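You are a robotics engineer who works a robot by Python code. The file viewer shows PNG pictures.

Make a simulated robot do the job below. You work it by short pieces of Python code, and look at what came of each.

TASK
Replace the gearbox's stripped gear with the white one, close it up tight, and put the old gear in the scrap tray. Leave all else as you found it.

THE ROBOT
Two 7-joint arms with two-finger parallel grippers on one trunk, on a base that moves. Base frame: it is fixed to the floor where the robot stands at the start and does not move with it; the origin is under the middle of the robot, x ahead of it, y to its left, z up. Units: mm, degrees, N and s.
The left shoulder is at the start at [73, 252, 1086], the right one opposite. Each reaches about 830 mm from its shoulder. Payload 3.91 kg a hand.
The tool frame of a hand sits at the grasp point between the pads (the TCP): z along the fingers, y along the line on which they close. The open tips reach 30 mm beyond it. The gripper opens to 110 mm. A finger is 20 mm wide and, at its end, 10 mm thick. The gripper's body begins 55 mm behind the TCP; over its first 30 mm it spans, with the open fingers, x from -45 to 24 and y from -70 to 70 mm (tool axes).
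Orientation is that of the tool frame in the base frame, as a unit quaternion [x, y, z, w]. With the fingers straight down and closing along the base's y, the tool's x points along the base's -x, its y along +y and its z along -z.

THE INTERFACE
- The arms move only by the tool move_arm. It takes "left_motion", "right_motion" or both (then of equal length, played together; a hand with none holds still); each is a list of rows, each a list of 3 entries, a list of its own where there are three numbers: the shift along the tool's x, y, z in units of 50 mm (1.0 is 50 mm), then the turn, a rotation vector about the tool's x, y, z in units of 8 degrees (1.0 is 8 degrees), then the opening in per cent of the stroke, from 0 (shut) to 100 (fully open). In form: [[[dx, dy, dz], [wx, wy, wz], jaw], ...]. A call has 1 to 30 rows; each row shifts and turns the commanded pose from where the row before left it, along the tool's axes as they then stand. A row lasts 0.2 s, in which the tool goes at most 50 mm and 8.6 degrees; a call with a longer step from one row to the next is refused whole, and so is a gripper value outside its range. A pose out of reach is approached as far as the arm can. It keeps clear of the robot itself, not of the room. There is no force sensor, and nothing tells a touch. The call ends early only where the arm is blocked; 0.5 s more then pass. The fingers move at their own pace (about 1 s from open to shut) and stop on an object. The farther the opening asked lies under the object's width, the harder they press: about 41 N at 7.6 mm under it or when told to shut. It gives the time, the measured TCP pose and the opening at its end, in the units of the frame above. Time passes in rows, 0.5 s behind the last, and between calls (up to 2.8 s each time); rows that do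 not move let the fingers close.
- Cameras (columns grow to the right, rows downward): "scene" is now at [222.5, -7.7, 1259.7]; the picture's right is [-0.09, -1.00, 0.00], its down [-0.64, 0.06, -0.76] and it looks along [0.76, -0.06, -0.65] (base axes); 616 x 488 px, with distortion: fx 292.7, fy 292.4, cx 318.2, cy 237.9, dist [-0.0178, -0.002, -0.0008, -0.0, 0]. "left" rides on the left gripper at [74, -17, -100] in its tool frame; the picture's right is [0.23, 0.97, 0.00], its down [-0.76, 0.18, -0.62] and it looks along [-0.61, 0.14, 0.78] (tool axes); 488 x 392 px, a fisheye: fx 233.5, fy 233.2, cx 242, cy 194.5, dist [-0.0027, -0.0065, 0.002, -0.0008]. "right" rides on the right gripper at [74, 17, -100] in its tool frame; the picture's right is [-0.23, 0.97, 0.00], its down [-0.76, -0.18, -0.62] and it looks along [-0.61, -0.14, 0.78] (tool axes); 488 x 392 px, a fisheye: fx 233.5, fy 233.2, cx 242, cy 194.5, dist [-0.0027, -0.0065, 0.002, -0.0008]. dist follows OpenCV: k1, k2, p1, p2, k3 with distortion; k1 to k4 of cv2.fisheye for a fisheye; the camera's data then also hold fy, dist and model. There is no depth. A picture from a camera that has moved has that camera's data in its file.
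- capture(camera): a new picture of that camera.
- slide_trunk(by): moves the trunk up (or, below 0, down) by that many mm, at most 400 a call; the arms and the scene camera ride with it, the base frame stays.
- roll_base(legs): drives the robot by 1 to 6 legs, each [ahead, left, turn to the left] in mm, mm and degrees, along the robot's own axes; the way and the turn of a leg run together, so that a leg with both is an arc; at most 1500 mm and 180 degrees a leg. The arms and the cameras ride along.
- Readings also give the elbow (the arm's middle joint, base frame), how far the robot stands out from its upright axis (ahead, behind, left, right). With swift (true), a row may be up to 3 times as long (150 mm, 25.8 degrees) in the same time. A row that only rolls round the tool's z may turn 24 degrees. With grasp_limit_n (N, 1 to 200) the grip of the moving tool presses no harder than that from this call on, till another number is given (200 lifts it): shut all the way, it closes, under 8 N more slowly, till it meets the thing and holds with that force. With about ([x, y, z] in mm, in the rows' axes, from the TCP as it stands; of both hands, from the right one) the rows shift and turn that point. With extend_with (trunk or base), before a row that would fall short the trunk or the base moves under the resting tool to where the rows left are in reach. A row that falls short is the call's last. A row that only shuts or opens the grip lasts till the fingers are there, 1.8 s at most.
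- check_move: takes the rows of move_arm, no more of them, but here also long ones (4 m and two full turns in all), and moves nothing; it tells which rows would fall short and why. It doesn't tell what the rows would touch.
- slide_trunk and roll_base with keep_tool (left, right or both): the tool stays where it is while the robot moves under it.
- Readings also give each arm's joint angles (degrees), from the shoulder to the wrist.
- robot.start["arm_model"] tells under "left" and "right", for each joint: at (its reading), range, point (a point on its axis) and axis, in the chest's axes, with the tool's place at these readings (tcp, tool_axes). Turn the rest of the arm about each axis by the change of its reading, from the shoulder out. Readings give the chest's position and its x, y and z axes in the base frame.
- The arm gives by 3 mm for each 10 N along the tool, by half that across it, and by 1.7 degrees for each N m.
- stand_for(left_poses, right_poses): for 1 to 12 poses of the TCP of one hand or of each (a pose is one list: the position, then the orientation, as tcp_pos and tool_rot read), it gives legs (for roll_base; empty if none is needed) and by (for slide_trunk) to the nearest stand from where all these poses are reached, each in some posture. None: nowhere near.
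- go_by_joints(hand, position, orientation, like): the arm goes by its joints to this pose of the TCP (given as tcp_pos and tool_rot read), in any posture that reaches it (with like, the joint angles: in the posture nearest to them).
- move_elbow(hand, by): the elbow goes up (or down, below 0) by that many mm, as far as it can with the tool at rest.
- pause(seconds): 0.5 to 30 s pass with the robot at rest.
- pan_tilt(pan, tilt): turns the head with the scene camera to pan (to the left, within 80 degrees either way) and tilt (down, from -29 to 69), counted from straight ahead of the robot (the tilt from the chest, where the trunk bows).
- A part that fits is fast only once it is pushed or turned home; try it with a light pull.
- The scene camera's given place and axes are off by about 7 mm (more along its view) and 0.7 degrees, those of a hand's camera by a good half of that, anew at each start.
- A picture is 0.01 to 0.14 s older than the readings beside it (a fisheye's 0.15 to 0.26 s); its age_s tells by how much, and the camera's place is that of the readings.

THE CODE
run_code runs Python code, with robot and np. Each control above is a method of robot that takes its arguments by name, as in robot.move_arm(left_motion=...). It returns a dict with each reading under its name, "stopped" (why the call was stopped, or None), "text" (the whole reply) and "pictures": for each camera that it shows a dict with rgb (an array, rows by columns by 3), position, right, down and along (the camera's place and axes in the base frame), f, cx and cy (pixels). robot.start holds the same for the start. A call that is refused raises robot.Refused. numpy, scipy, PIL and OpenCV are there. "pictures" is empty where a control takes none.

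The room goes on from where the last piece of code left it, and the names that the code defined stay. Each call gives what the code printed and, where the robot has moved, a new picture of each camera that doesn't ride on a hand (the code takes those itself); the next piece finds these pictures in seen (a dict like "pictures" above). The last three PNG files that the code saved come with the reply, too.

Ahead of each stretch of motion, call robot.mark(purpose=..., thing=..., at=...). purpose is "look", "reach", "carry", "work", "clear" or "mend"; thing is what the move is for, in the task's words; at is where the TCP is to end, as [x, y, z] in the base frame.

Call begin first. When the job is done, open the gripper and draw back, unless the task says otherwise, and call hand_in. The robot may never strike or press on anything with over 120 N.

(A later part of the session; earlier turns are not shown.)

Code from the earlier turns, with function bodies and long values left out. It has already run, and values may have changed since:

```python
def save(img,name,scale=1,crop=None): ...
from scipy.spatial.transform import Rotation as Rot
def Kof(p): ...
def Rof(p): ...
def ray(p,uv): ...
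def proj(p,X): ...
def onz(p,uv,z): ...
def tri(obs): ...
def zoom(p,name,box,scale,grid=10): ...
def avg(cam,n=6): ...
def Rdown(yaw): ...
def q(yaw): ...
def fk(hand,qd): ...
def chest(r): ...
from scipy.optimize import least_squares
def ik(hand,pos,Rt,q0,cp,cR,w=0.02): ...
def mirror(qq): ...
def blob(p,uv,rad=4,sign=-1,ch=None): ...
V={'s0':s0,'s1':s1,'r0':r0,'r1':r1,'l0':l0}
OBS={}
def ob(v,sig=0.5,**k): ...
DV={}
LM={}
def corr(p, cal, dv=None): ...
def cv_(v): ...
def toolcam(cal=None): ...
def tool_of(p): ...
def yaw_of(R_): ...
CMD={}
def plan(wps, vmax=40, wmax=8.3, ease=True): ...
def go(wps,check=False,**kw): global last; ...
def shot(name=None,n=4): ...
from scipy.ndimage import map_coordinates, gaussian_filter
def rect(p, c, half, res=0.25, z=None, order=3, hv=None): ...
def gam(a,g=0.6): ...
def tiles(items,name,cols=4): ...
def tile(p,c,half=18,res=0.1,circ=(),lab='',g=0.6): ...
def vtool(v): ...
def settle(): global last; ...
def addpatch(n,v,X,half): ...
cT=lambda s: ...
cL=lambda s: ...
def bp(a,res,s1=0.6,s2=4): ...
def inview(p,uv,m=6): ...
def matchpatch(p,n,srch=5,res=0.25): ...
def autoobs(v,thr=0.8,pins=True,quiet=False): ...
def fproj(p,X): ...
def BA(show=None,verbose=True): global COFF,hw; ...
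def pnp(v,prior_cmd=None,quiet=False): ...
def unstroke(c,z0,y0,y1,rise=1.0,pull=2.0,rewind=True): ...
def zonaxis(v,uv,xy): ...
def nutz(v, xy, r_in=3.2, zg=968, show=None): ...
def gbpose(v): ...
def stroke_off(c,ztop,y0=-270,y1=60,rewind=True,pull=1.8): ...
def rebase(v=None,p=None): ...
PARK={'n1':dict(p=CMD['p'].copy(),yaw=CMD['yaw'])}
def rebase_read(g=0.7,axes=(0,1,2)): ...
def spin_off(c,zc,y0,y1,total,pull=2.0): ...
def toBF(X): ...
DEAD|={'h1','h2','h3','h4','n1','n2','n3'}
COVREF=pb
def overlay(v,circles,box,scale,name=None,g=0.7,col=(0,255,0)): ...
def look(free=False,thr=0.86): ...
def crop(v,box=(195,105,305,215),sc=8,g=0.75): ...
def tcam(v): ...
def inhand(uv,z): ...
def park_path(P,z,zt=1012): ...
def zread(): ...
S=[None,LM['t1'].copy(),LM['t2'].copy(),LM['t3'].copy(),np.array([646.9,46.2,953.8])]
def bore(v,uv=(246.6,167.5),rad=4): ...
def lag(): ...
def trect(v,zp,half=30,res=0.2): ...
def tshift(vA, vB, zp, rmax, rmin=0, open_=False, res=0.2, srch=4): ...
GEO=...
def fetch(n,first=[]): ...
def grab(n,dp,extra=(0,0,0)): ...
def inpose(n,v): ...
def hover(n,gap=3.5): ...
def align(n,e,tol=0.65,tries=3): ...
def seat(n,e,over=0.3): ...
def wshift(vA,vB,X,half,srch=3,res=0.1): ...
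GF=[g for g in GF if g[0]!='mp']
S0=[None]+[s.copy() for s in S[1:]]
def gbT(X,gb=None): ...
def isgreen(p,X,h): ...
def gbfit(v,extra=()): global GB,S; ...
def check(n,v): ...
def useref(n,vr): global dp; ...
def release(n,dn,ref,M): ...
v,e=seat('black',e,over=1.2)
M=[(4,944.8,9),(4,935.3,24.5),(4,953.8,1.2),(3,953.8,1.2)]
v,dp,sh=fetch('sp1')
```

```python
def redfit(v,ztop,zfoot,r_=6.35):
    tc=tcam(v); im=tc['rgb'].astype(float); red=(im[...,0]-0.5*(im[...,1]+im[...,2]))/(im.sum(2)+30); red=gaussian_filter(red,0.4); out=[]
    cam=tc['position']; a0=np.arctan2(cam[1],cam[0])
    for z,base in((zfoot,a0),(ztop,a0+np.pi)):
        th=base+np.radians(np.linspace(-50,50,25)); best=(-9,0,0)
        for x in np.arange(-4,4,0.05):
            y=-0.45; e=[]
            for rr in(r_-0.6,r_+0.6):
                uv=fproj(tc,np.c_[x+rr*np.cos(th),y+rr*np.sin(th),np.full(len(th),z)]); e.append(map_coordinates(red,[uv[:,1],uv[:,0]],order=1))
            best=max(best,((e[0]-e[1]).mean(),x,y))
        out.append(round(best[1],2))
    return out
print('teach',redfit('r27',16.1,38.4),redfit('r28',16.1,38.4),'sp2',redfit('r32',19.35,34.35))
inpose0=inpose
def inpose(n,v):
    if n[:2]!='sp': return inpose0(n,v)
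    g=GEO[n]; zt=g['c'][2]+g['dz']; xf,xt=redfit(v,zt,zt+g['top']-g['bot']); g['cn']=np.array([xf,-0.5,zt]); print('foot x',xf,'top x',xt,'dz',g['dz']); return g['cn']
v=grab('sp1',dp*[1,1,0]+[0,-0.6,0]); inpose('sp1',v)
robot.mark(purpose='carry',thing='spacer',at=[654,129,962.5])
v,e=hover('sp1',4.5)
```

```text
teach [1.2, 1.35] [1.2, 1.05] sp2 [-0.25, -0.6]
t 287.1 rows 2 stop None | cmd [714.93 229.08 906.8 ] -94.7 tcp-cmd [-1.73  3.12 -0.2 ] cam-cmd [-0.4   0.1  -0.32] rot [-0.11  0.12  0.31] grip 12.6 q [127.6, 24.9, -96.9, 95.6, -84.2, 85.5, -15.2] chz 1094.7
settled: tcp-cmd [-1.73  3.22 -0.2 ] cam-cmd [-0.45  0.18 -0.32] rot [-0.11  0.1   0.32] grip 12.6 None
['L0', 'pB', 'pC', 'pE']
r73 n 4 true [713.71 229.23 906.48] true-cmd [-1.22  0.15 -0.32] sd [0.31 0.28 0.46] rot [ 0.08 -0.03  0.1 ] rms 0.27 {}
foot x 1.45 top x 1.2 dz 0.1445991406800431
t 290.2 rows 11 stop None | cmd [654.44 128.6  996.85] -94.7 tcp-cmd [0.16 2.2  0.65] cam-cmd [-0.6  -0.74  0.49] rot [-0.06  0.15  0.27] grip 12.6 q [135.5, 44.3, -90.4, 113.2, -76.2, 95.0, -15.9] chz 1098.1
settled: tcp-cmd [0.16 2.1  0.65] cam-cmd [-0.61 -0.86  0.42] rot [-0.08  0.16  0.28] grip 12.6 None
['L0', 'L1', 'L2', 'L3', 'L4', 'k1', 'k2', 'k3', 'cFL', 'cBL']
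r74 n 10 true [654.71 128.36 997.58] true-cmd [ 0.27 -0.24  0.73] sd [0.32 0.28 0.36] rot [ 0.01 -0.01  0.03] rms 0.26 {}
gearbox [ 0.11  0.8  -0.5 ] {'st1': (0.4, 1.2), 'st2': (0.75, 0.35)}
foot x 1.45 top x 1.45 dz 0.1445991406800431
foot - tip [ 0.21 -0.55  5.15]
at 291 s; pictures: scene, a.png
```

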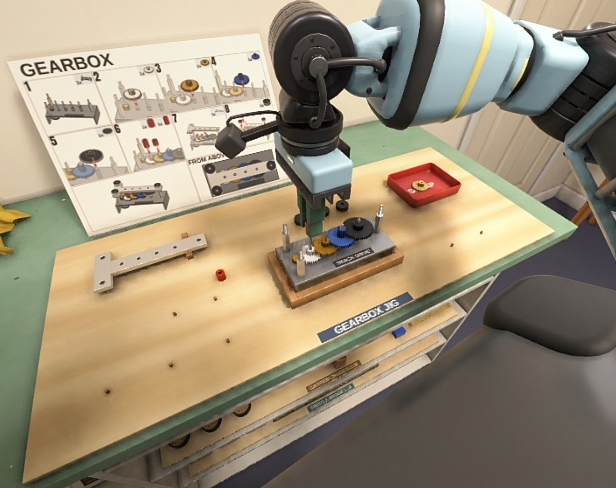

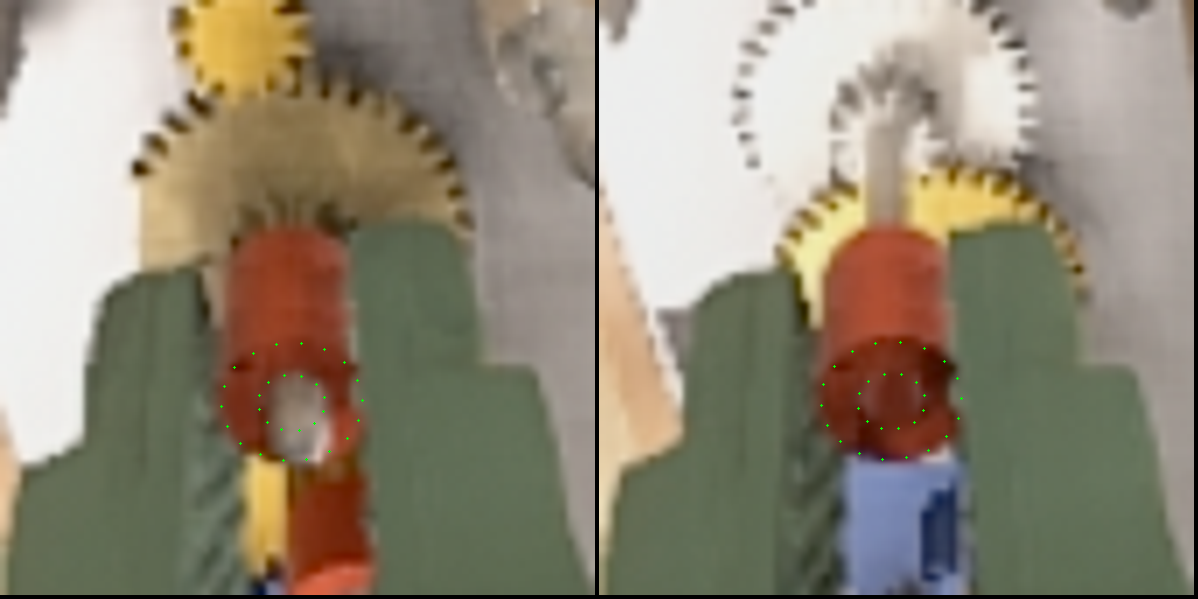

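```python
e[0]-=0.4
v,e=seat('sp1',e,over=1.0)
```

```text
t 291.7 rows 4 stop None | cmd [654.57 128.98 985.69] -94.7 tcp-cmd [ 0.53  0.92 -0.09] cam-cmd [ 0.66 -0.14  0.01] rot [-0.18  0.19  0.32] grip 12.6 q [136.4, 44.5, -92.9, 113.8, -76.5, 93.0, -15.9] chz 1094.1
lag -0.6043971907023433
t 293.2 rows 6 stop None | cmd [654.57 128.98 960.89] -94.7 tcp-cmd [-1.17  0.02  2.11] cam-cmd [0.47 0.83 2.66] rot [-0.04  0.03  0.27] grip 12.6 q [134.0, 44.7, -93.9, 114.9, -79.2, 91.1, -15.4] chz 1094.1
settled: tcp-cmd [-1.17  0.02  2.11] cam-cmd [0.47 0.87 2.64] rot [-0.02  0.02  0.26] grip 12.6 None
['L0', 'L1', 'L2', 'L3', 'L4', 'k1', 'k2', 'cFL', 'cBL']
r75 n 9 true [654.26 128.88 962.69] true-cmd [-0.31 -0.1   1.79] sd [0.25 0.24 0.31] rot [ 0.01 -0.02  0.08] rms 0.25 {}
foot at 924.1418458416089 seat 924
at 294 s; pictures: scene, b.png
```

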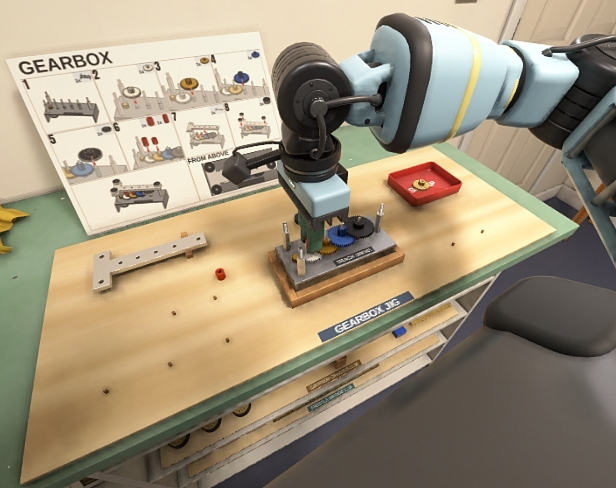

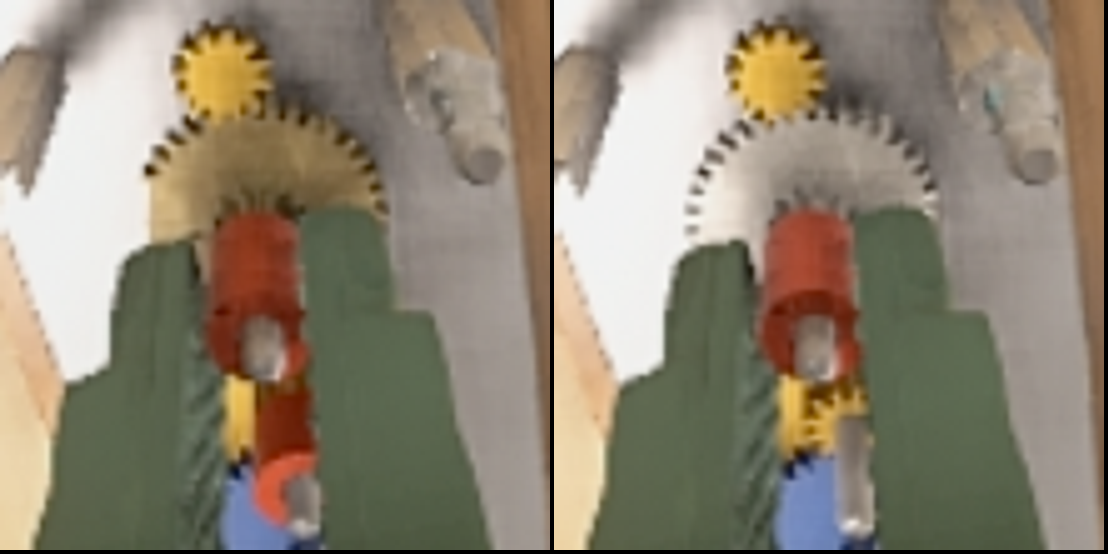

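```python
go([dict(jaw=28,n=1)]); settle(); v=look(); gbfit(v)
robot.mark(purpose='reach',thing='spacer',at=[float(a) for a in PARK['sp2']['p']])
v,dp,sh=fetch('sp2'); useref('sp2','r32')
```

```text
t 294.3 rows 1 stop None | cmd [654.57 128.98 960.89] -94.7 tcp-cmd [-0.27  1.32  0.11] cam-cmd [-0.29  0.12  0.06] rot [-0.1   0.08  0.29] grip 27.6 q [133.9, 44.8, -93.9, 115.0, -79.3, 91.0, -15.4] chz 1094.1
settled: tcp-cmd [-0.27  1.32  0.21] cam-cmd [-0.29  0.04  0.24] rot [-0.09  0.07  0.28] grip 27.6 None
['L0', 'L1', 'L2', 'L3', 'L4', 'k1', 'k2', 'cFL', 'cBL']
r76 n 9 true [654.31 128.88 961.51] true-cmd [-0.26 -0.1   0.62] sd [0.24 0.23 0.31] rot [ 0.03 -0.02  0.05] rms 0.22 {}
gearbox [ 0.54  1.09 -0.21] {'Ta': (1.7, 2.9), 'Tc': (1.1, 0.8), 'Td': (0.1, 1.5), 'st1': (0.55, 0.75), 'st2': (0.27, 0.63)}
t 297.9 rows 13 stop None | cmd [718. 262. 902.] -94.7 tcp-cmd [-0.3  0.7  0.7] cam-cmd [-0.03  0.42  1.75] rot [-0.01  0.1   0.39] grip 27.6 q [126.4, 19.5, -97.2, 91.4, -84.6, 84.7, -14.0] chz 1099.7
settled: tcp-cmd [-0.4  0.8  0.6] cam-cmd [-0.08  0.49  1.68] rot [-0.02  0.13  0.4 ] grip 27.6 None
['pB', 'pC', 'pE', 'pD']
r77 n 4 true [717.12 261.61 903.09] true-cmd [-0.88 -0.39  1.09] sd [0.38 0.26 0.55] rot [ 0.01 -0.04  0.06] rms 0.48 {'pD': (-0.9, 0.6)}
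pose diff [ 0.45 -0.18  1.48] part shift in tool [ 1.2 -0.6] 0.87
pose diff to held view [ 0.96 -0.24  0.57]
at 298 s; pictures: scene, b.png
```

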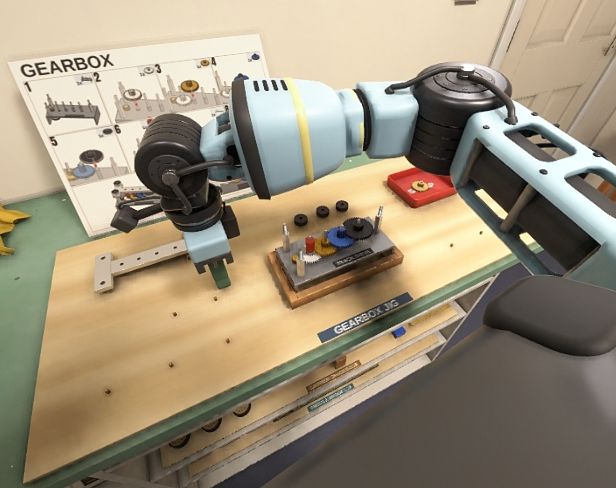

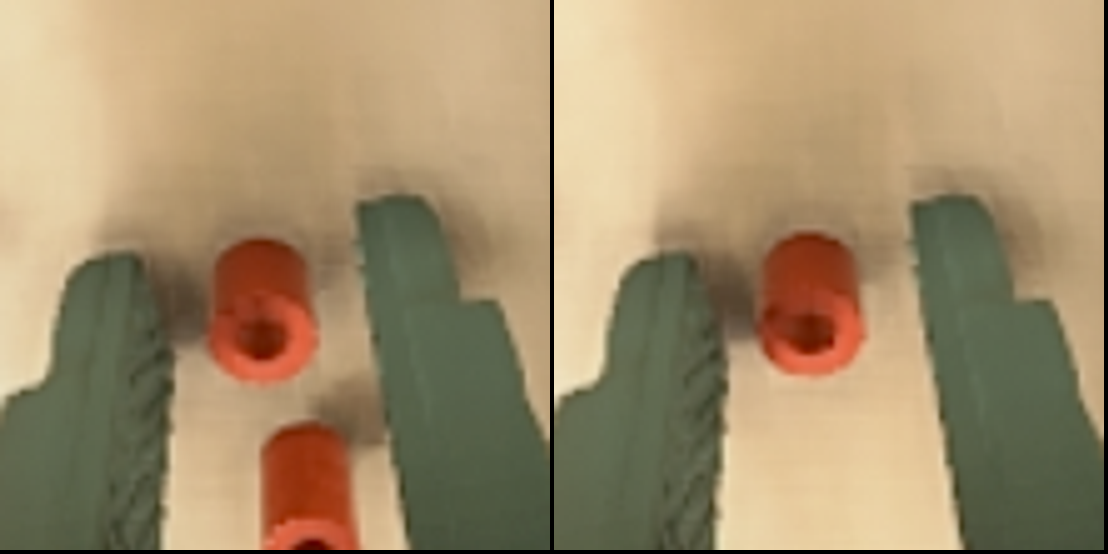

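```python
GB=np.array([0.4,0.7,-0.1]); S=[None]+[gbT(s) for s in S0[1:]]
v=grab('sp2',dp*[0.5,0,1]); inpose('sp2',v)
robot.mark(purpose='carry',thing='spacer',at=[652,104.5,965.5])
v,e=hover('sp2',4.5)
overlay(v,[(S[1],953.8,1.2),(S[2],931.3,2.4),(S[2],940,2.4),(gbT(LM['st2']),965.8,2),(gbT(LM['st1']),965.8,2)],(185,85,305,205),9,'c.png',g=0.9)
```

```text
t 299.3 rows 2 stop None | cmd [717.52 262.   901.43] -94.7 tcp-cmd [0.08 0.8  1.17] cam-cmd [0.41 0.59 2.24] rot [-0.02  0.13  0.4 ] grip 12.9 q [126.4, 19.5, -97.2, 91.4, -84.5, 84.7, -14.0] chz 1099.7
settled: tcp-cmd [0.08 0.8  1.17] cam-cmd [0.4  0.49 2.24] rot [-0.02  0.13  0.4 ] grip 12.9 None
['pB', 'pC', 'pE', 'pD']
r78 n 4 true [717.15 261.63 903.13] true-cmd [-0.37 -0.37  1.7 ] sd [0.38 0.26 0.55] rot [ 0.01 -0.04  0.06] rms 0.48 {'pD': (-0.9, 0.5)}
foot x -0.15 top x -0.6 dz 0.6089757626568826
t 302.8 rows 13 stop None | cmd [652.22 104.61 993.26] -94.7 tcp-cmd [-1.12  2.69 -1.26] cam-cmd [-0.88  0.63 -0.77] rot [-0.05  0.08  0.41] grip 12.9 q [136.4, 48.3, -91.7, 114.9, -76.3, 94.7, -18.3] chz 1095.5
settled: tcp-cmd [-1.02  2.49 -0.96] cam-cmd [-0.76  0.36 -0.49] rot [-0.04  0.05  0.39] grip 12.9 None
['L0', 'L1', 'L2', 'L3', 'L4', 'k1', 'k2', 'k3', 'T0']
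r79 n 9 true [651.31 105.06 993.35] true-cmd [-0.91  0.45  0.09] sd [0.29 0.29 0.33] rot [ 0.03 -0.05 -0.02] rms 0.19 {}
gearbox [ 0.45  0.63 -0.11] {'st1': (0.57, 0.67)}
foot x -0.3 top x -0.55 dz 0.6089757626568826
foot - tip [-0.97  0.36  4.55]
at 303 s; pictures: scene, a.png, c.png
```

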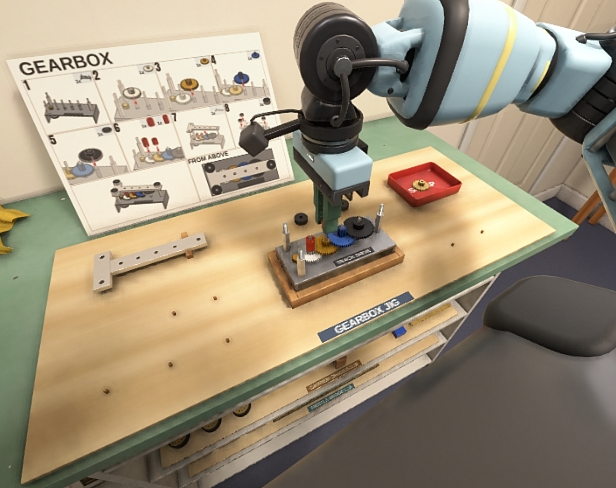

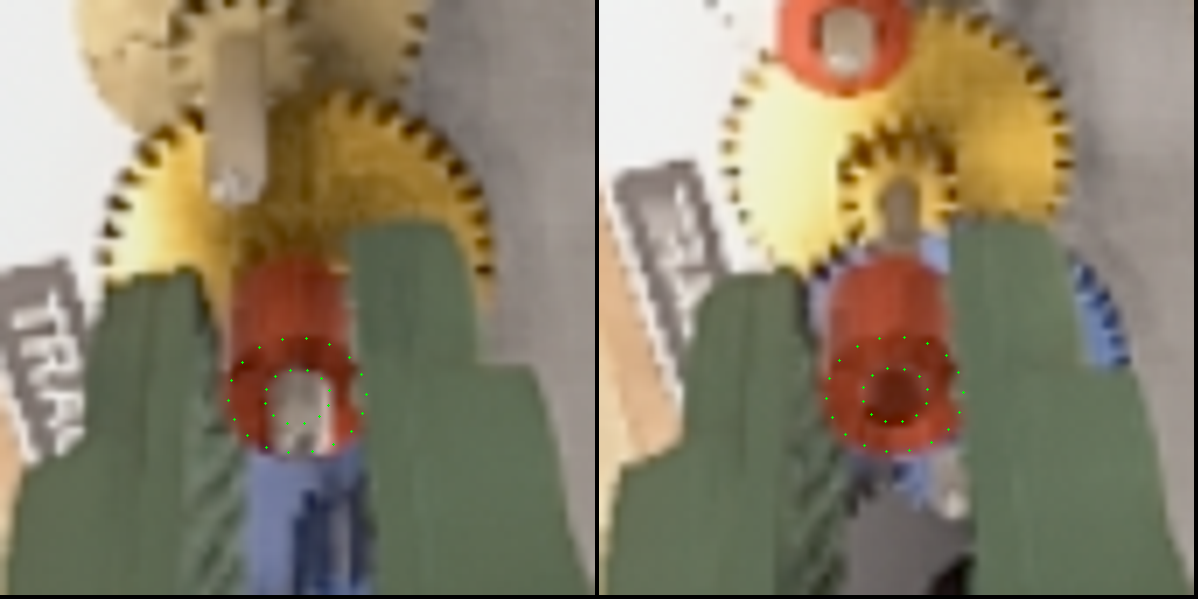

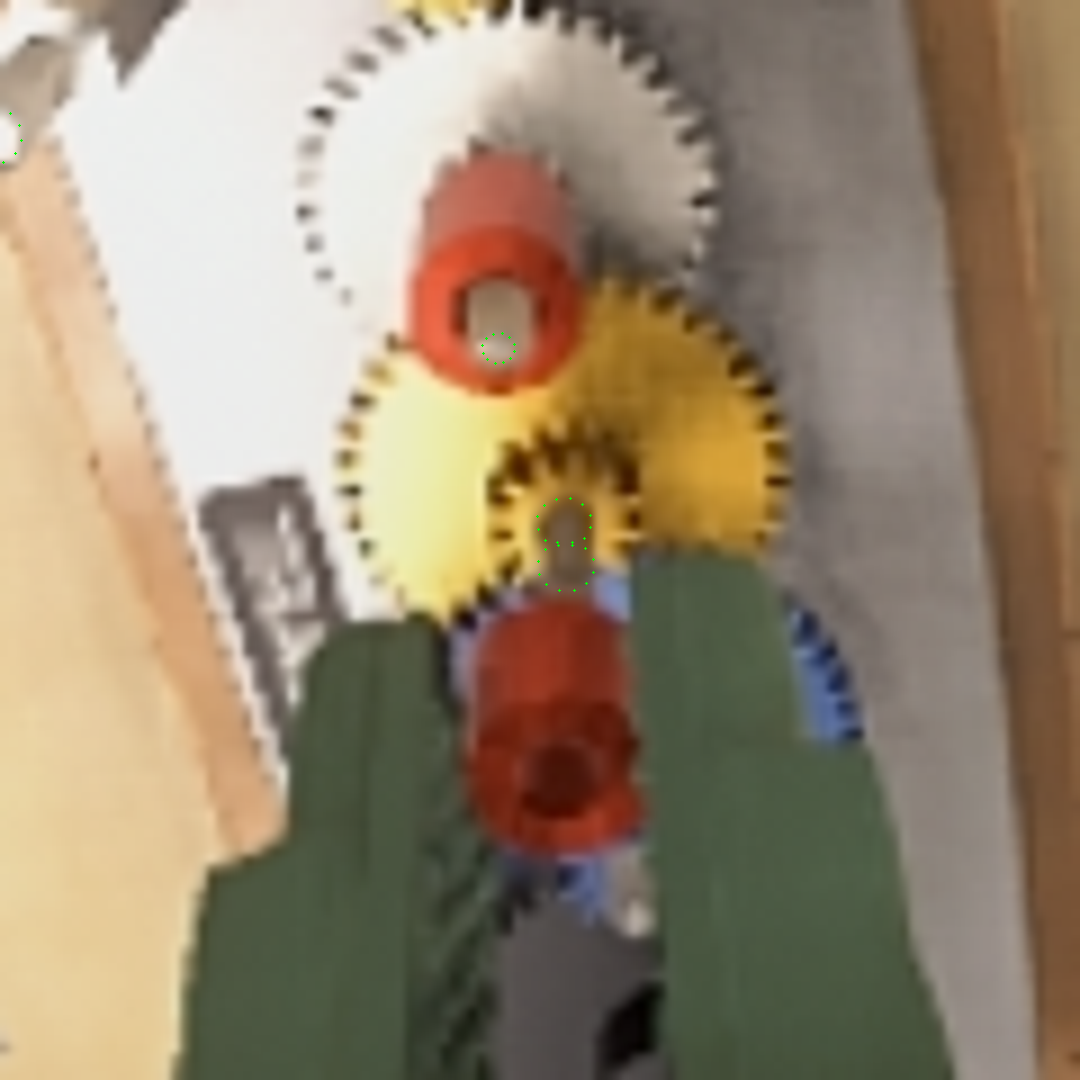

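```python
go([dict(p=CMD['p']+[1.1,-0.3,-2.0],n=2)]); settle(); v,e=check('sp2',look()); e[0]-=0.3
if np.hypot(e[0],e[1])<0.9: v,e=seat('sp2',e,over=1.0)
```

```text
t 303.9 rows 2 stop None | cmd [653.32 104.31 991.26] -94.7 tcp-cmd [-1.82  1.79  1.54] cam-cmd [-0.65  0.94  0.34] rot [-0.05  0.11  0.4 ] grip 12.9 q [136.3, 48.3, -91.8, 114.7, -76.5, 94.7, -18.5] chz 1095.5
settled: tcp-cmd [-1.82  1.79  1.54] cam-cmd [-0.66  0.84  0.34] rot [-0.05  0.1   0.38] grip 12.9 None
['T0', 'L0', 'L1', 'L2', 'L3', 'L4', 'k1', 'k2', 'k3']
r80 n 9 true [652.45 104.69 992.06] true-cmd [-0.87  0.38  0.8 ] sd [0.29 0.29 0.33] rot [ 0.01 -0.05 -0.01] rms 0.19 {}
gearbox [ 0.55  0.67 -0.02] {'Ta': (0.6, 0.7), 'st1': (0.53, 0.67)}
foot x -0.25 top x -0.6 dz 0.6089757626568826
foot - tip [ 0.05 -0.02  3.27]
t 305.5 rows 4 stop None | cmd [653.49 104.32 981.99] -94.7 tcp-cmd [-0.89  1.38 -0.09] cam-cmd [-0.59  0.12  0.68] rot [-0.1   0.09  0.4 ] grip 12.9 q [135.3, 48.5, -92.2, 115.2, -77.6, 93.8, -18.4] chz 1095.5
lag -0.5495382571644996
t 306.8 rows 5 stop None | cmd [653.49 104.32 964.49] -94.7 tcp-cmd [-0.29  0.08  1.81] cam-cmd [ 0.57 -0.76  0.59] rot [-0.1   0.14  0.35] grip 12.9 q [133.4, 48.8, -92.9, 116.0, -79.6, 92.4, -18.2] chz 1095.5
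settled: tcp-cmd [-0.29  0.08  1.81] cam-cmd [ 0.56 -0.75  0.59] rot [-0.09  0.14  0.36] grip 12.9 None
['L0', 'L1', 'L2', 'L3', 'L4', 'k1', 'k2', 'k3']
r81 n 8 true [653.02 104.41 965.61] true-cmd [-0.47  0.09  1.12] sd [0.32 0.26 0.29] rot [ 0.03  0.02 -0.02] rms 0.05 {}
foot at 930.6458985314365 seat 931.3
at 307 s; pictures: scene, a.png, b.png
```

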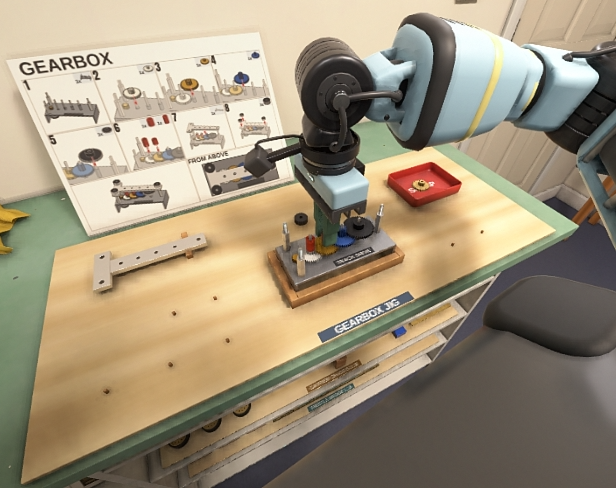

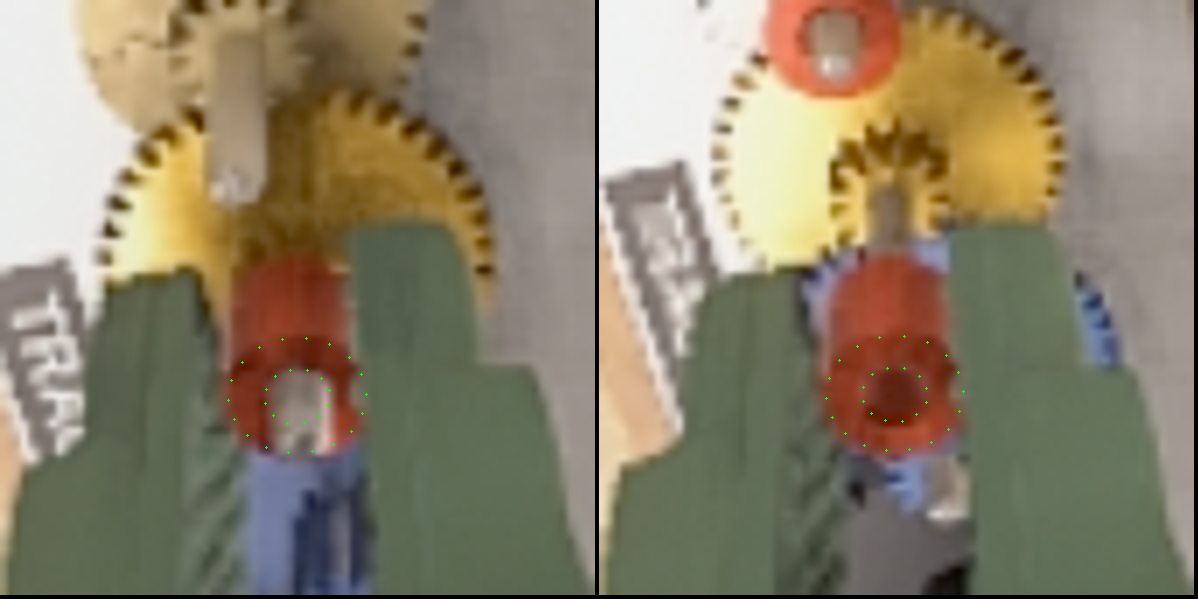

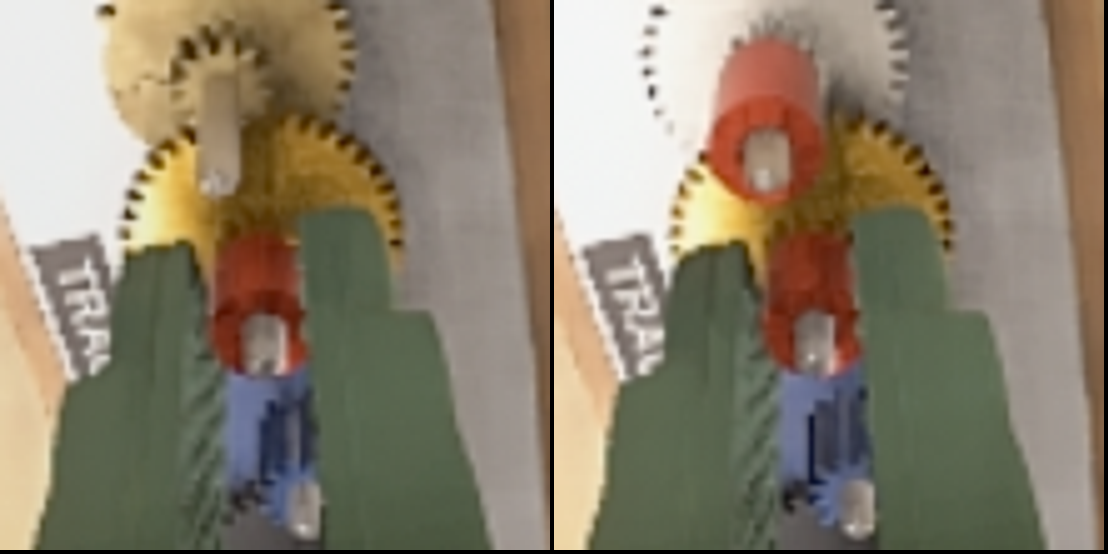

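```python
go([dict(jaw=28,n=1)]); settle(); v=look(); gbfit(v)
P=PARK['cover']['p']+[0.5,0,0]; c=CMD['p'].copy()
robot.mark(purpose='reach',thing='gearbox cover',at=[809,363,907])
go([dict(p=[c[0],c[1],995],n=1,ease=False),dict(p=[c[0]+8,c[1]+12,1008],n=1,ease=False,jaw=44),dict(p=[790,335,1000],v=48),dict(p=P+[0,0,50],n=2,ease=False),dict(p=P+[0,0,12],n=2,ease=False),dict(p=P,n=3)]); settle(); v=look()
tiles([crop(COVREF,(140,30,320,240),3,1.0),crop(v,(140,30,320,240),3,1.0),crop('r23',(140,30,320,240),3,1.0)],'b.png',3)
HP0=dict(a=(175.3,93.6),b=(274.2,69.8),c1=(235.5,125.4),c2=(244.8,162.3),c3=(253.7,195.8),c4=(261,224.4))
def holes(p,guess=HP0): return {k:np.array(blob(p,uv,9 if k in'ab' else 6 if k in('c1','c2') else 5)) for k,uv in guess.items()}
for x in(COVREF,V[v],V['r23'],V['r21']): print({k:tuple(a) for k,a in holes(x).items()})
s=avg('scene'); zoom(s,'c.png',(265,200,385,300),8)
```

```text
t 307.8 rows 1 stop None | cmd [653.49 104.32 964.49] -94.7 tcp-cmd [-1.49  1.08 -0.59] cam-cmd [-0.18  0.49 -0.02] rot [-0.08 -0.07  0.34] grip 28.0 q [133.3, 48.8, -93.0, 116.0, -79.7, 92.3, -18.1] chz 1095.5
settled: tcp-cmd [-1.49  1.08 -0.49] cam-cmd [-0.18  0.4   0.17] rot [-0.07 -0.08  0.33] grip 28.0 None
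['L0', 'L1', 'L2', 'L3', 'L4', 'k1', 'k2', 'k3']
r82 n 8 true [652.54 104.48 964.67] true-cmd [-0.95  0.16  0.18] sd [0.33 0.25 0.29] rot [-0.    0.08  0.06] rms 0.07 {}
gearbox [1.02 1.17 0.25] {'Ta': (0.8, 0.9), 'Tc': (1.5, 2.2), 'st1': (0.77, 0.97)}
t 311.8 rows 16 stop None | cmd [809.8 363.3 906.9] -94.7 tcp-cmd [-0.8  3.6  0.4] cam-cmd [-2.56  1.49  0.72] rot [-0.14  0.11  0.37] grip 43.8 q [124.7, -8.6, -96.4, 42.9, -82.3, 88.2, -34.1] chz 1095.1
settled: tcp-cmd [-0.9  3.4  0.4] cam-cmd [-2.71  1.31  0.72] rot [-0.13  0.14  0.37] grip 43.8 None
['pA', 'pB', 'pD']
r83 n 3 true [807.66 364.57 907.27] true-cmd [-2.14  1.27  0.37] sd [0.65 0.46 0.58] rot [ 0.   -0.03 -0.  ] rms 0.11 {}
{'a': (174.86, 92.8), 'b': (274.04, 68.58), 'c1': (235.19, 123.84), 'c2': (244.96, 161.8), 'c3': (253.8, 196.23), 'c4': (261.04, 225.21)}
{'a': (180.11, 94.53), 'b': (278.02, 71.36), 'c1': (239.47, 125.58), 'c2': (248.75, 162.88), 'c3': (257.02, 196.51), 'c4': (263.67, 224.97)}
{'a': (175.7, 93.2), 'b': (273.47, 69.4), 'c1': (235.35, 123.99), 'c2': (244.97, 161.16), 'c3': (253.44, 195.58), 'c4': (260.97, 224.36)}
{'a': (174.49, 94.1), 'b': (273.94, 69.51), 'c1': (234.91, 127.08), 'c2': (244.29, 162.67), 'c3': (253.47, 195.6), 'c4': (260.67, 224.28)}
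at 312 s; pictures: scene, b.png, c.png
```

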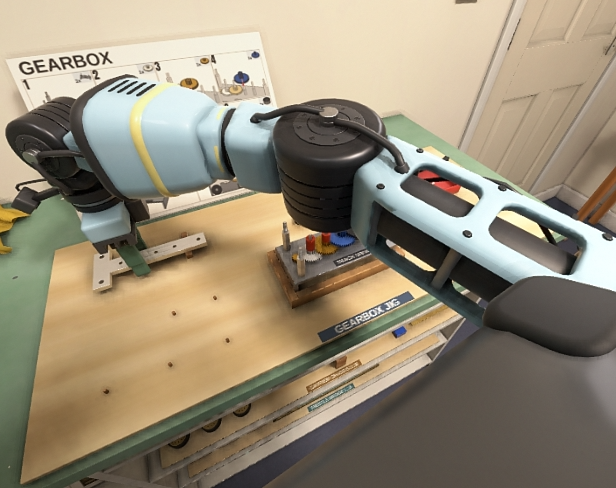

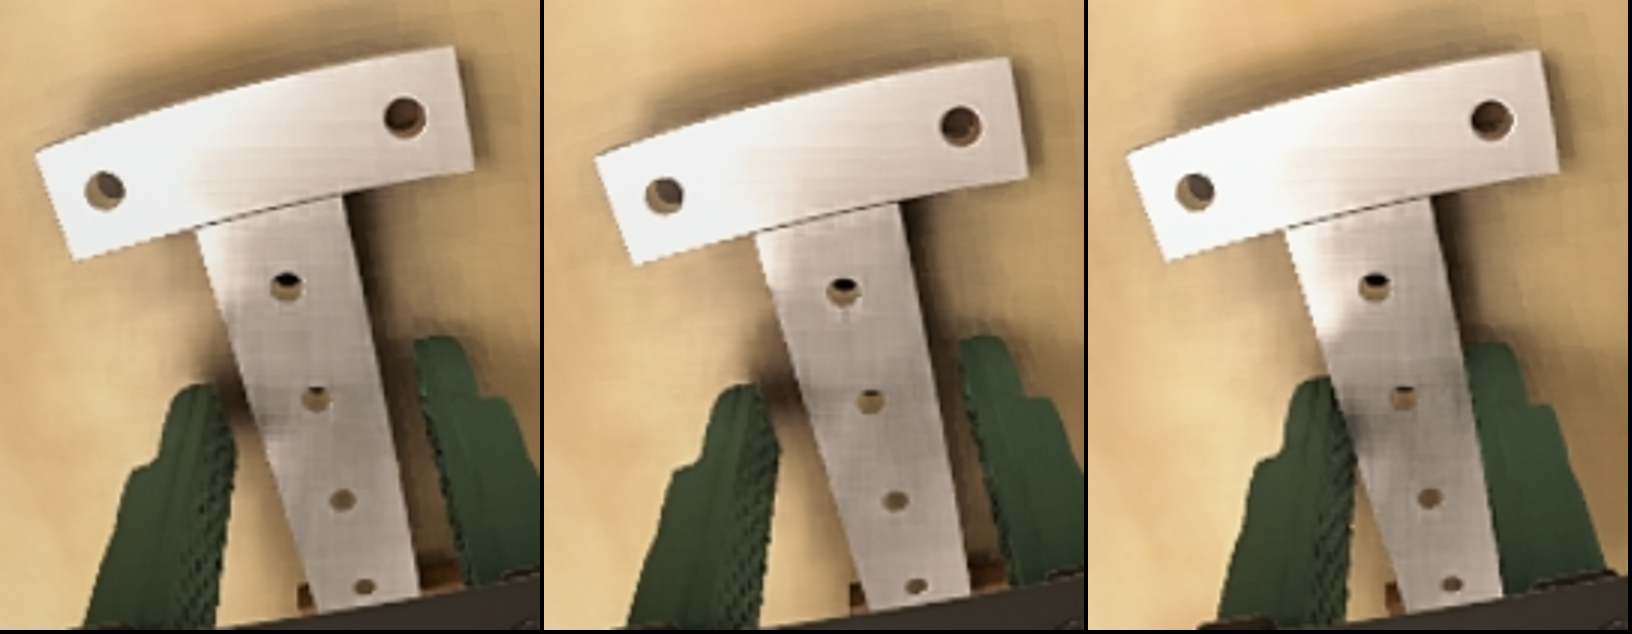

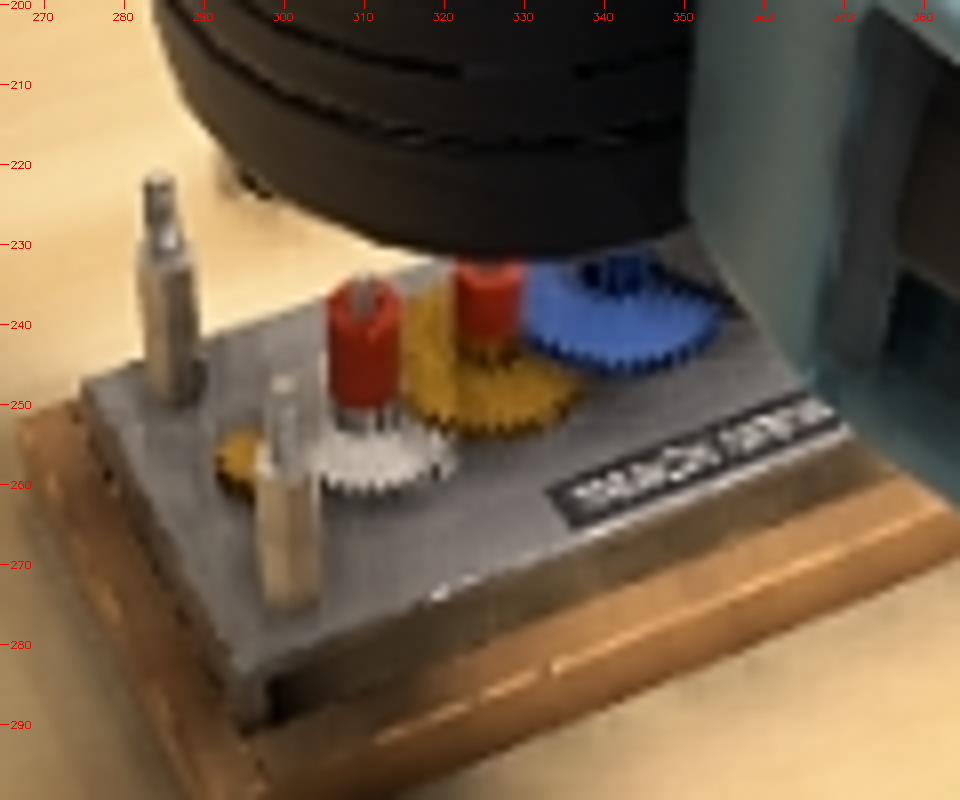

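```python
def circfit(p,c,r_,srch=2.5,sign=1,w=0.5,arc=None):
    g=gaussian_filter(np.log(p['rgb'].astype(float).mean(2)+30),0.5); th=np.linspace(0,2*np.pi,40,endpoint=False) if arc is None else arc
    c=np.array(c,float)
    for step,rng in((0.25,srch),(0.05,0.3)):
        o=np.arange(-rng,rng+1e-6,step); DX,DY=np.meshgrid(o,o); DX=DX.ravel();DY=DY.ravel(); e=[]
        for rr in(r_-w,r_+w):
            X=np.stack([c[0]+DX[:,None]+rr*np.cos(th),c[1]+DY[:,None]+rr*np.sin(th),np.full((len(DX),len(th)),c[2])],-1)
            uv=fproj(p,X.reshape(-1,3)); e.append(map_coordinates(g,[uv[:,1],uv[:,0]],order=1).reshape(len(DX),-1))
        d=sign*(e[1]-e[0]); sc=(np.sign(d)*np.sqrt(np.abs(d))).mean(1); k=sc.argmax(); c=c+[DX[k],DY[k],0]
    return c,sc[k]
p20,R20=vtool('r20'); zc=p20[2]-954.9; print(p20,zc)
HR=dict(a=3.7,b=3.7,c1=2.9,c2=2.9,c3=2.9,c4=2.9)
def cover_holes(v,z=None):
    z=zc if z is None else z
    return {k:circfit(tcam(v),inhand(HP0[k],z),HR[k],srch=3.5)[0] for k in HP0}
for x in('r20','r21','r23'): print(x,{k:tuple(a[:2].round(2)) for k,a in cover_holes(x).items()})
TG0=dict(a=(LM['st1']+LM['n1'])/2,b=(LM['st2']+LM['n2'])/2,c1=S0[1],c2=S0[2],c3=S0[3],c4=S0[4]); print('model',{k:tuple((R20.T@(a-p20))[:2].round(2)) for k,a in TG0.items()})
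go([dict(p=CMD['p']+[2.1,-0.9,-0.3],n=2,jaw=36),dict(jaw=0,n=1)]); settle(); v=look(); vcg=v
print({k:tuple(a[:2].round(2)) for k,a in cover_holes(v).items()}); autoobs('r23',quiet=True); pnp('r23',None,True); print(vtool(v)[0]-vtool('r23')[0])
```

```text
[652.58  97.68 976.46] 21.561250645413566
r20 {'a': (59.43, -27.77), 'b': (59.14, 27.75), 'c1': (31.38, -0.36), 'c2': (5.52, -0.69), 'c3': (-22.49, -0.69), 'c4': (-52.26, -0.9)}
r21 {'a': (59.28, -27.97), 'b': (58.99, 27.8), 'c1': (30.33, -0.66), 'c2': (5.22, -0.74), 'c3': (-22.49, -0.69), 'c4': (-52.26, -0.8)}
r23 {'a': (59.28, -28.07), 'b': (59.04, 27.75), 'c1': (31.28, -0.46), 'c2': (5.57, -0.64), 'c3': (-22.49, -0.69), 'c4': (-52.51, -0.65)}
model {'a': (59.88, -28.82), 'b': (59.7, 26.78), 'c1': (31.92, -1.26), 'c2': (6.04, -1.64), 'c3': (-21.77, -1.53), 'c4': (-51.73, -1.65)}
t 313.2 rows 3 stop None | cmd [811.9 362.4 906.6] -94.7 tcp-cmd [-1.6  2.6  0.8] cam-cmd [0.23 1.51 0.44] rot [-0.09  0.07  0.32] grip 27.6 q [124.5, -9.1, -96.4, 41.6, -82.3, 88.2, -35.0] chz 1095.1
settled: tcp-cmd [-1.6  2.7  0.8] cam-cmd [0.17 1.6  0.43] rot [-0.09  0.07  0.34] grip 27.5 None
['pA', 'pB', 'pD']
r84 n 3 true [811.19 364.12 907.55] true-cmd [-0.71  1.72  0.95] sd [0.69 0.46 0.6 ] rot [0.   0.03 0.  ] rms 0.14 {}
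{'a': (58.68, -28.27), 'b': (58.29, 27.9), 'c1': (30.38, -0.41), 'c2': (4.47, -0.29), 'c3': (-23.54, -0.89), 'c4': (-53.46, -0.7)}
[ 0.79  1.51 -0.14]
at 314 s; pictures: scene
```

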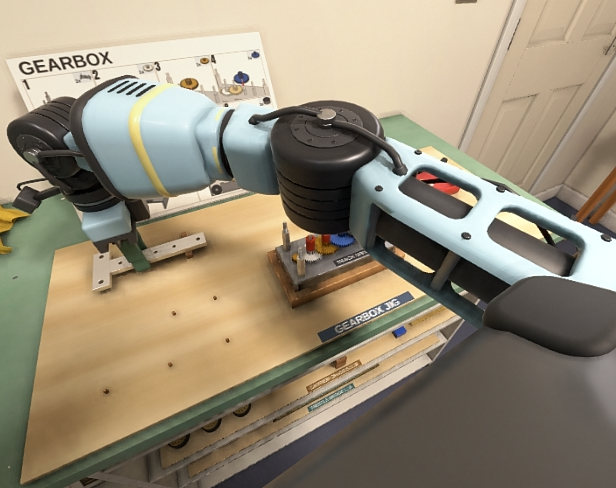

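```python
DEAD|={'cFL','cBL','T0','T1','T2','T3'}
GF=[g for g in GF if g[0] not in('Tc','Td')]+[('cFL',LM['cFL'].copy(),3.5),('cBL',LM['cBL'].copy(),3.5)]
for k in list(OBS):
    if k[0]=='r82' and k[1] in DEAD: del OBS[k]
gbfit('r82'); gbfit('r82')
CM={k:np.mean([cover_holes(x)[k] for x in('r20','r23')],0)[:2] for k in HP0}
def cover_pose(v):
    H=cover_holes(v); cam=toolcam()['position']
    def f(x):
        Rr=np.array([[np.cos(x[2]),-np.sin(x[2])],[np.sin(x[2]),np.cos(x[2])]]); out=[]
        for k in CM:
            q_=Rr@CM[k]+x[:2]; out.append((cam[:2]+(q_-cam[:2])*(zc-cam[2])/(zc+x[3]-cam[2])-H[k][:2])/(0.12 if k in 'ab' else 0.25))
        return np.r_[np.ravel(out),x[3]/0.6]
    s=least_squares(f,np.zeros(4),loss='soft_l1'); x=s.x; Rr=np.array([[np.cos(x[2]),-np.sin(x[2])],[np.sin(x[2]),np.cos(x[2])]])
    print('cover in hand',x[:2],np.degrees(x[2]).round(2),'dz',x[3].round(2)); return {k:np.r_[Rr@CM[k]+x[:2],zc+x[3]] for k in CM}
def cover_err(p,R_,H):
    A=[];b=[]
    for k in H:
        X=p+R_@H[k]; e=(X-gbT(TG0[k]))[:2]; d=X[:2]-p[:2]; A+=[[1,0,-np.radians(d[1])],[0,1,np.radians(d[0])]]; b+=list(e)
    x=np.linalg.lstsq(np.array(A),np.array(b),rcond=None)[0]; print('cover error xy, yaw',x,'per hole',np.array(b).reshape(-1,2).round(1).tolist()); return x
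H=cover_pose(vcg); x=cover_err(np.array([652.,99,976]),Rot.from_euler('z',0.35,degrees=True).as_matrix()@Rdown(-94.65),H)
tg=np.array([652.,99,0])-[x[0],x[1],0]+[0.5,-0.1,0]; yw=-94.65-x[2]; print(tg,yw)
robot.mark(purpose='carry',thing='gearbox cover',at=[float(tg[0]),float(tg[1]),976])
c=CMD['p'].copy()
go([dict(p=c+[0,0,14],n=2,ease=False),dict(p=c+[-2,-3,70],n=2,ease=False),dict(p=[795,340,1012],n=1,ease=False),dict(p=[tg[0],tg[1],1014],yaw=yw,v=45),dict(p=[tg[0],tg[1],997],n=3)]); settle(); v=look(); gbfit(v)
H=cover_pose(v); x=cover_err(*vtool(v),H); print('underside',vtool(v)[0][2]-H['a'][2]-6)
overlay(v,[(gbT(TG0['a']),965.8,2),(gbT(TG0['b']),965.8,2)],(145,30,305,150),7,'a.png',g=1.0)
s=avg('scene'); V['s11']=s; DV['s11']=np.zeros(6); autoobs('s11',0.83); pnp('s11',quiet=True); zoom(s,'c.png',(265,180,405,300),8)
```

```text
gearbox [0.88 1.01 0.15] {'Ta': (0.8, 0.9), 'st1': (0.77, 0.97)}
gearbox [0.84 0.98 0.1 ] {'Ta': (0.8, 0.9), 'st1': (0.77, 0.97)}
cover in hand [-0.65  0.03] 0.0 dz -0.55
cover error xy, yaw [-0.5  -0.95 -0.06] per hole [[-0.5, -0.9], [-0.4, -1.0], [-0.5, -0.9], [-0.4, -0.8], [-0.6, -1.1], [-0.6, -1.0]]
[653.    99.85   0.  ] -94.59444067557668
t 317.4 rows 17 stop None | cmd [653.    99.85 997.  ] -94.6 tcp-cmd [-1.8   1.45  0.1 ] cam-cmd [-0.58  0.13 -1.  ] rot [-0.12  0.12  0.4 ] grip 27.5 q [136.7, 48.9, -90.8, 114.5, -75.9, 95.9, -19.1] chz 1093.9
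settled: tcp-cmd [-1.6   1.55  0.4 ] cam-cmd [-0.42  0.32 -0.65] rot [-0.08  0.12  0.36] grip 27.5 None
['L0', 'L1', 'L2', 'L3', 'L4', 'k1', 'k2', 'k3']
r85 n 8 true [652.69 100.33 997.18] true-cmd [-0.31  0.48  0.18] sd [0.35 0.3  0.34] rot [ 0.   -0.   -0.02] rms 0.05 {}
gearbox [ 0.81  0.23 -0.04] {'cBL': (0.85, 0.15)}
cover in hand [-0.66 -0.04] -0.02 dz -0.59
cover error xy, yaw [0.1  1.09 0.15] per hole [[-0.1, 1.1], [-0.0, 1.2], [-0.0, 1.1], [0.2, 1.2], [0.1, 1.0], [0.2, 1.0]]
underside 970.2081285862681
s11 {'L0': 0.98, 'L1': 0.97, 'L2': 0.97, 'L3': 0.96, 'L4': 0.95, 'pA': 'b', 'pB': 'b', 'pC': 'b', 'pD': 'b', 'pE': 'b', 'pR': 'b'}
at 318 s; pictures: scene, a.png, c.png
```

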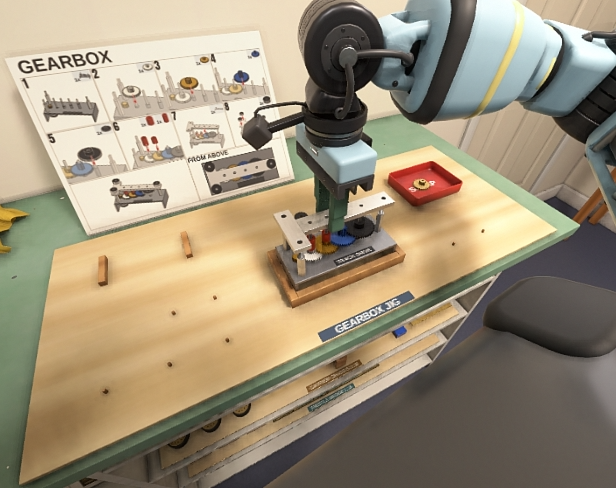

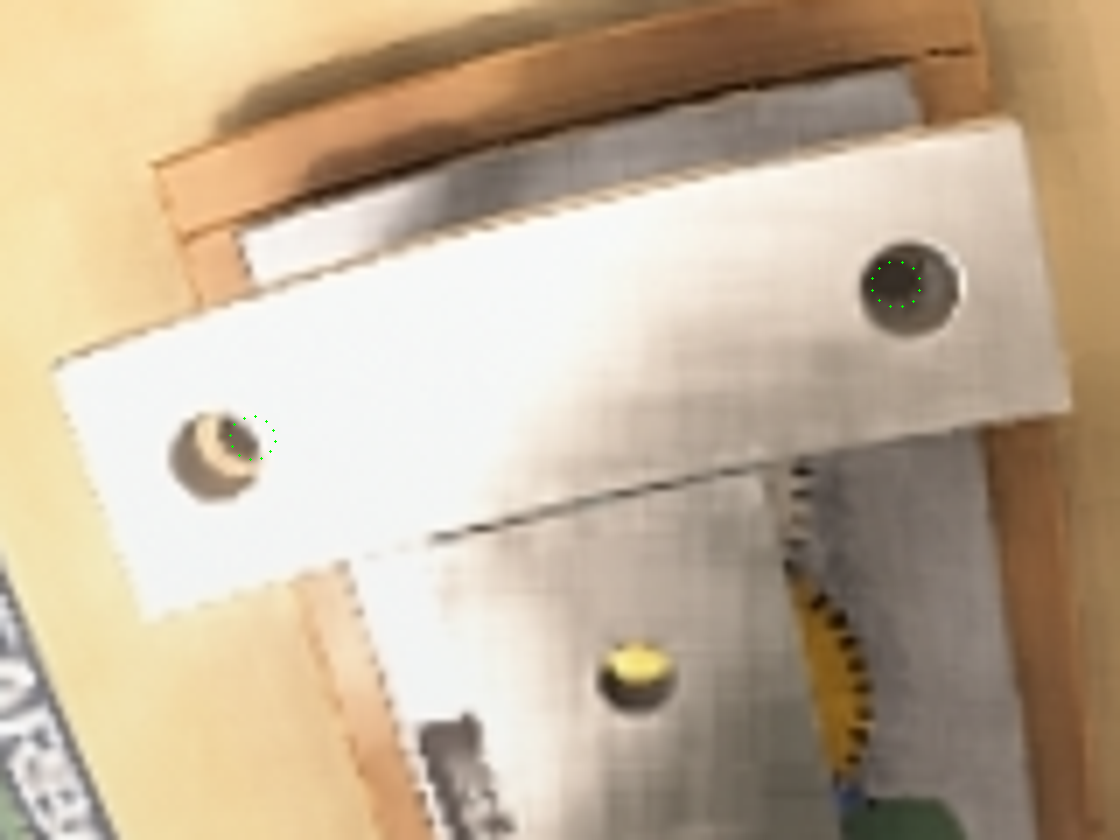

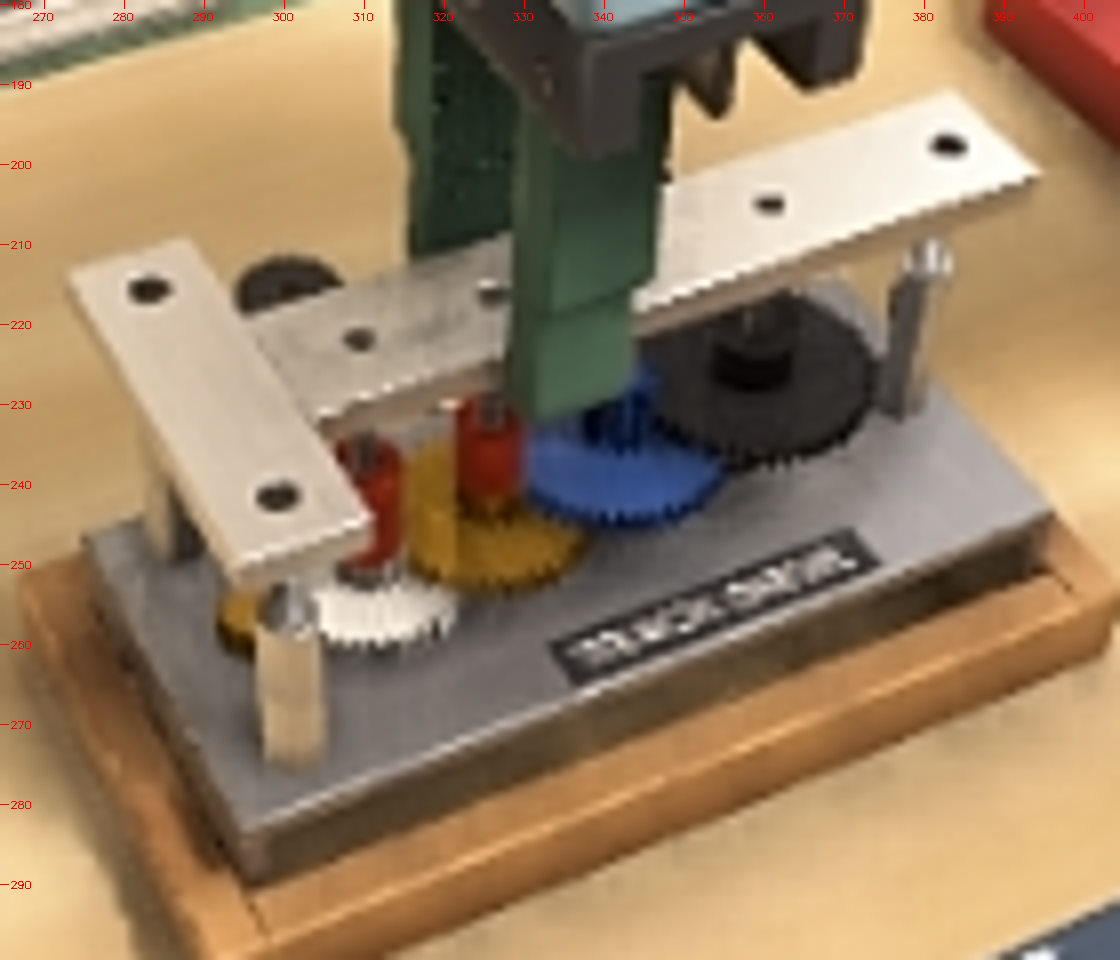

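```python
l0=lag()
go([dict(p=CMD['p']+[-0.1,-0.55,-2],yaw=CMD['yaw']-0.1,n=1),dict(p=CMD['p']+[-0.1,-0.55,-11],n=4,ease=False)]); print(lag()-l0)
if lag()-l0<2.8:
    go([dict(p=[CMD['p'][0],CMD['p'][1],974.8],n=6,ease=False)]); settle(); v=look(); H=cover_pose(v); print('top',vtool(v)[0][2]-H['a'][2])
    tiles([crop('r20',(140,30,320,240),3,1.0),crop(v,(140,30,320,240),3,1.0)],'b.png',2)
    s=avg('scene'); zoom(s,'c.png',(265,180,405,300),8)
```

```text
t 319.5 rows 5 stop None | cmd [652.9  99.3 986. ] -94.7 tcp-cmd [-0.5  2.3 -0.5] cam-cmd [-0.52 -0.86  0.17] rot [-0.12  0.05  0.37] grip 27.5 q [134.7, 49.3, -91.5, 115.2, -77.7, 94.4, -19.1] chz 1098.8
0.37355882414885855
t 321.1 rows 6 stop None | cmd [652.9  99.3 974.8] -94.7 tcp-cmd [-1.9  0.7  0.9] cam-cmd [-1.17  0.84  1.09] rot [-0.05  0.05  0.41] grip 27.5 q [133.6, 49.5, -92.0, 115.8, -78.9, 93.5, -18.8] chz 1098.8
settled: tcp-cmd [-1.8  0.6  0.9] cam-cmd [-1.14  0.73  1.11] rot [-0.06  0.09  0.41] grip 27.5 None
['L0', 'L1', 'L2', 'L3', 'L4', 'k1', 'k2', 'k3']
r86 n 8 true [652.39  99.57 975.82] true-cmd [-0.51  0.27  1.02] sd [0.33 0.27 0.3 ] rot [-0.02 -0.01  0.02] rms 0.03 {}
cover in hand [-0.61 -0.01] -0.07 dz -0.28
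top 954.5471825704057
at 322 s; pictures: scene, b.png, c.png
```

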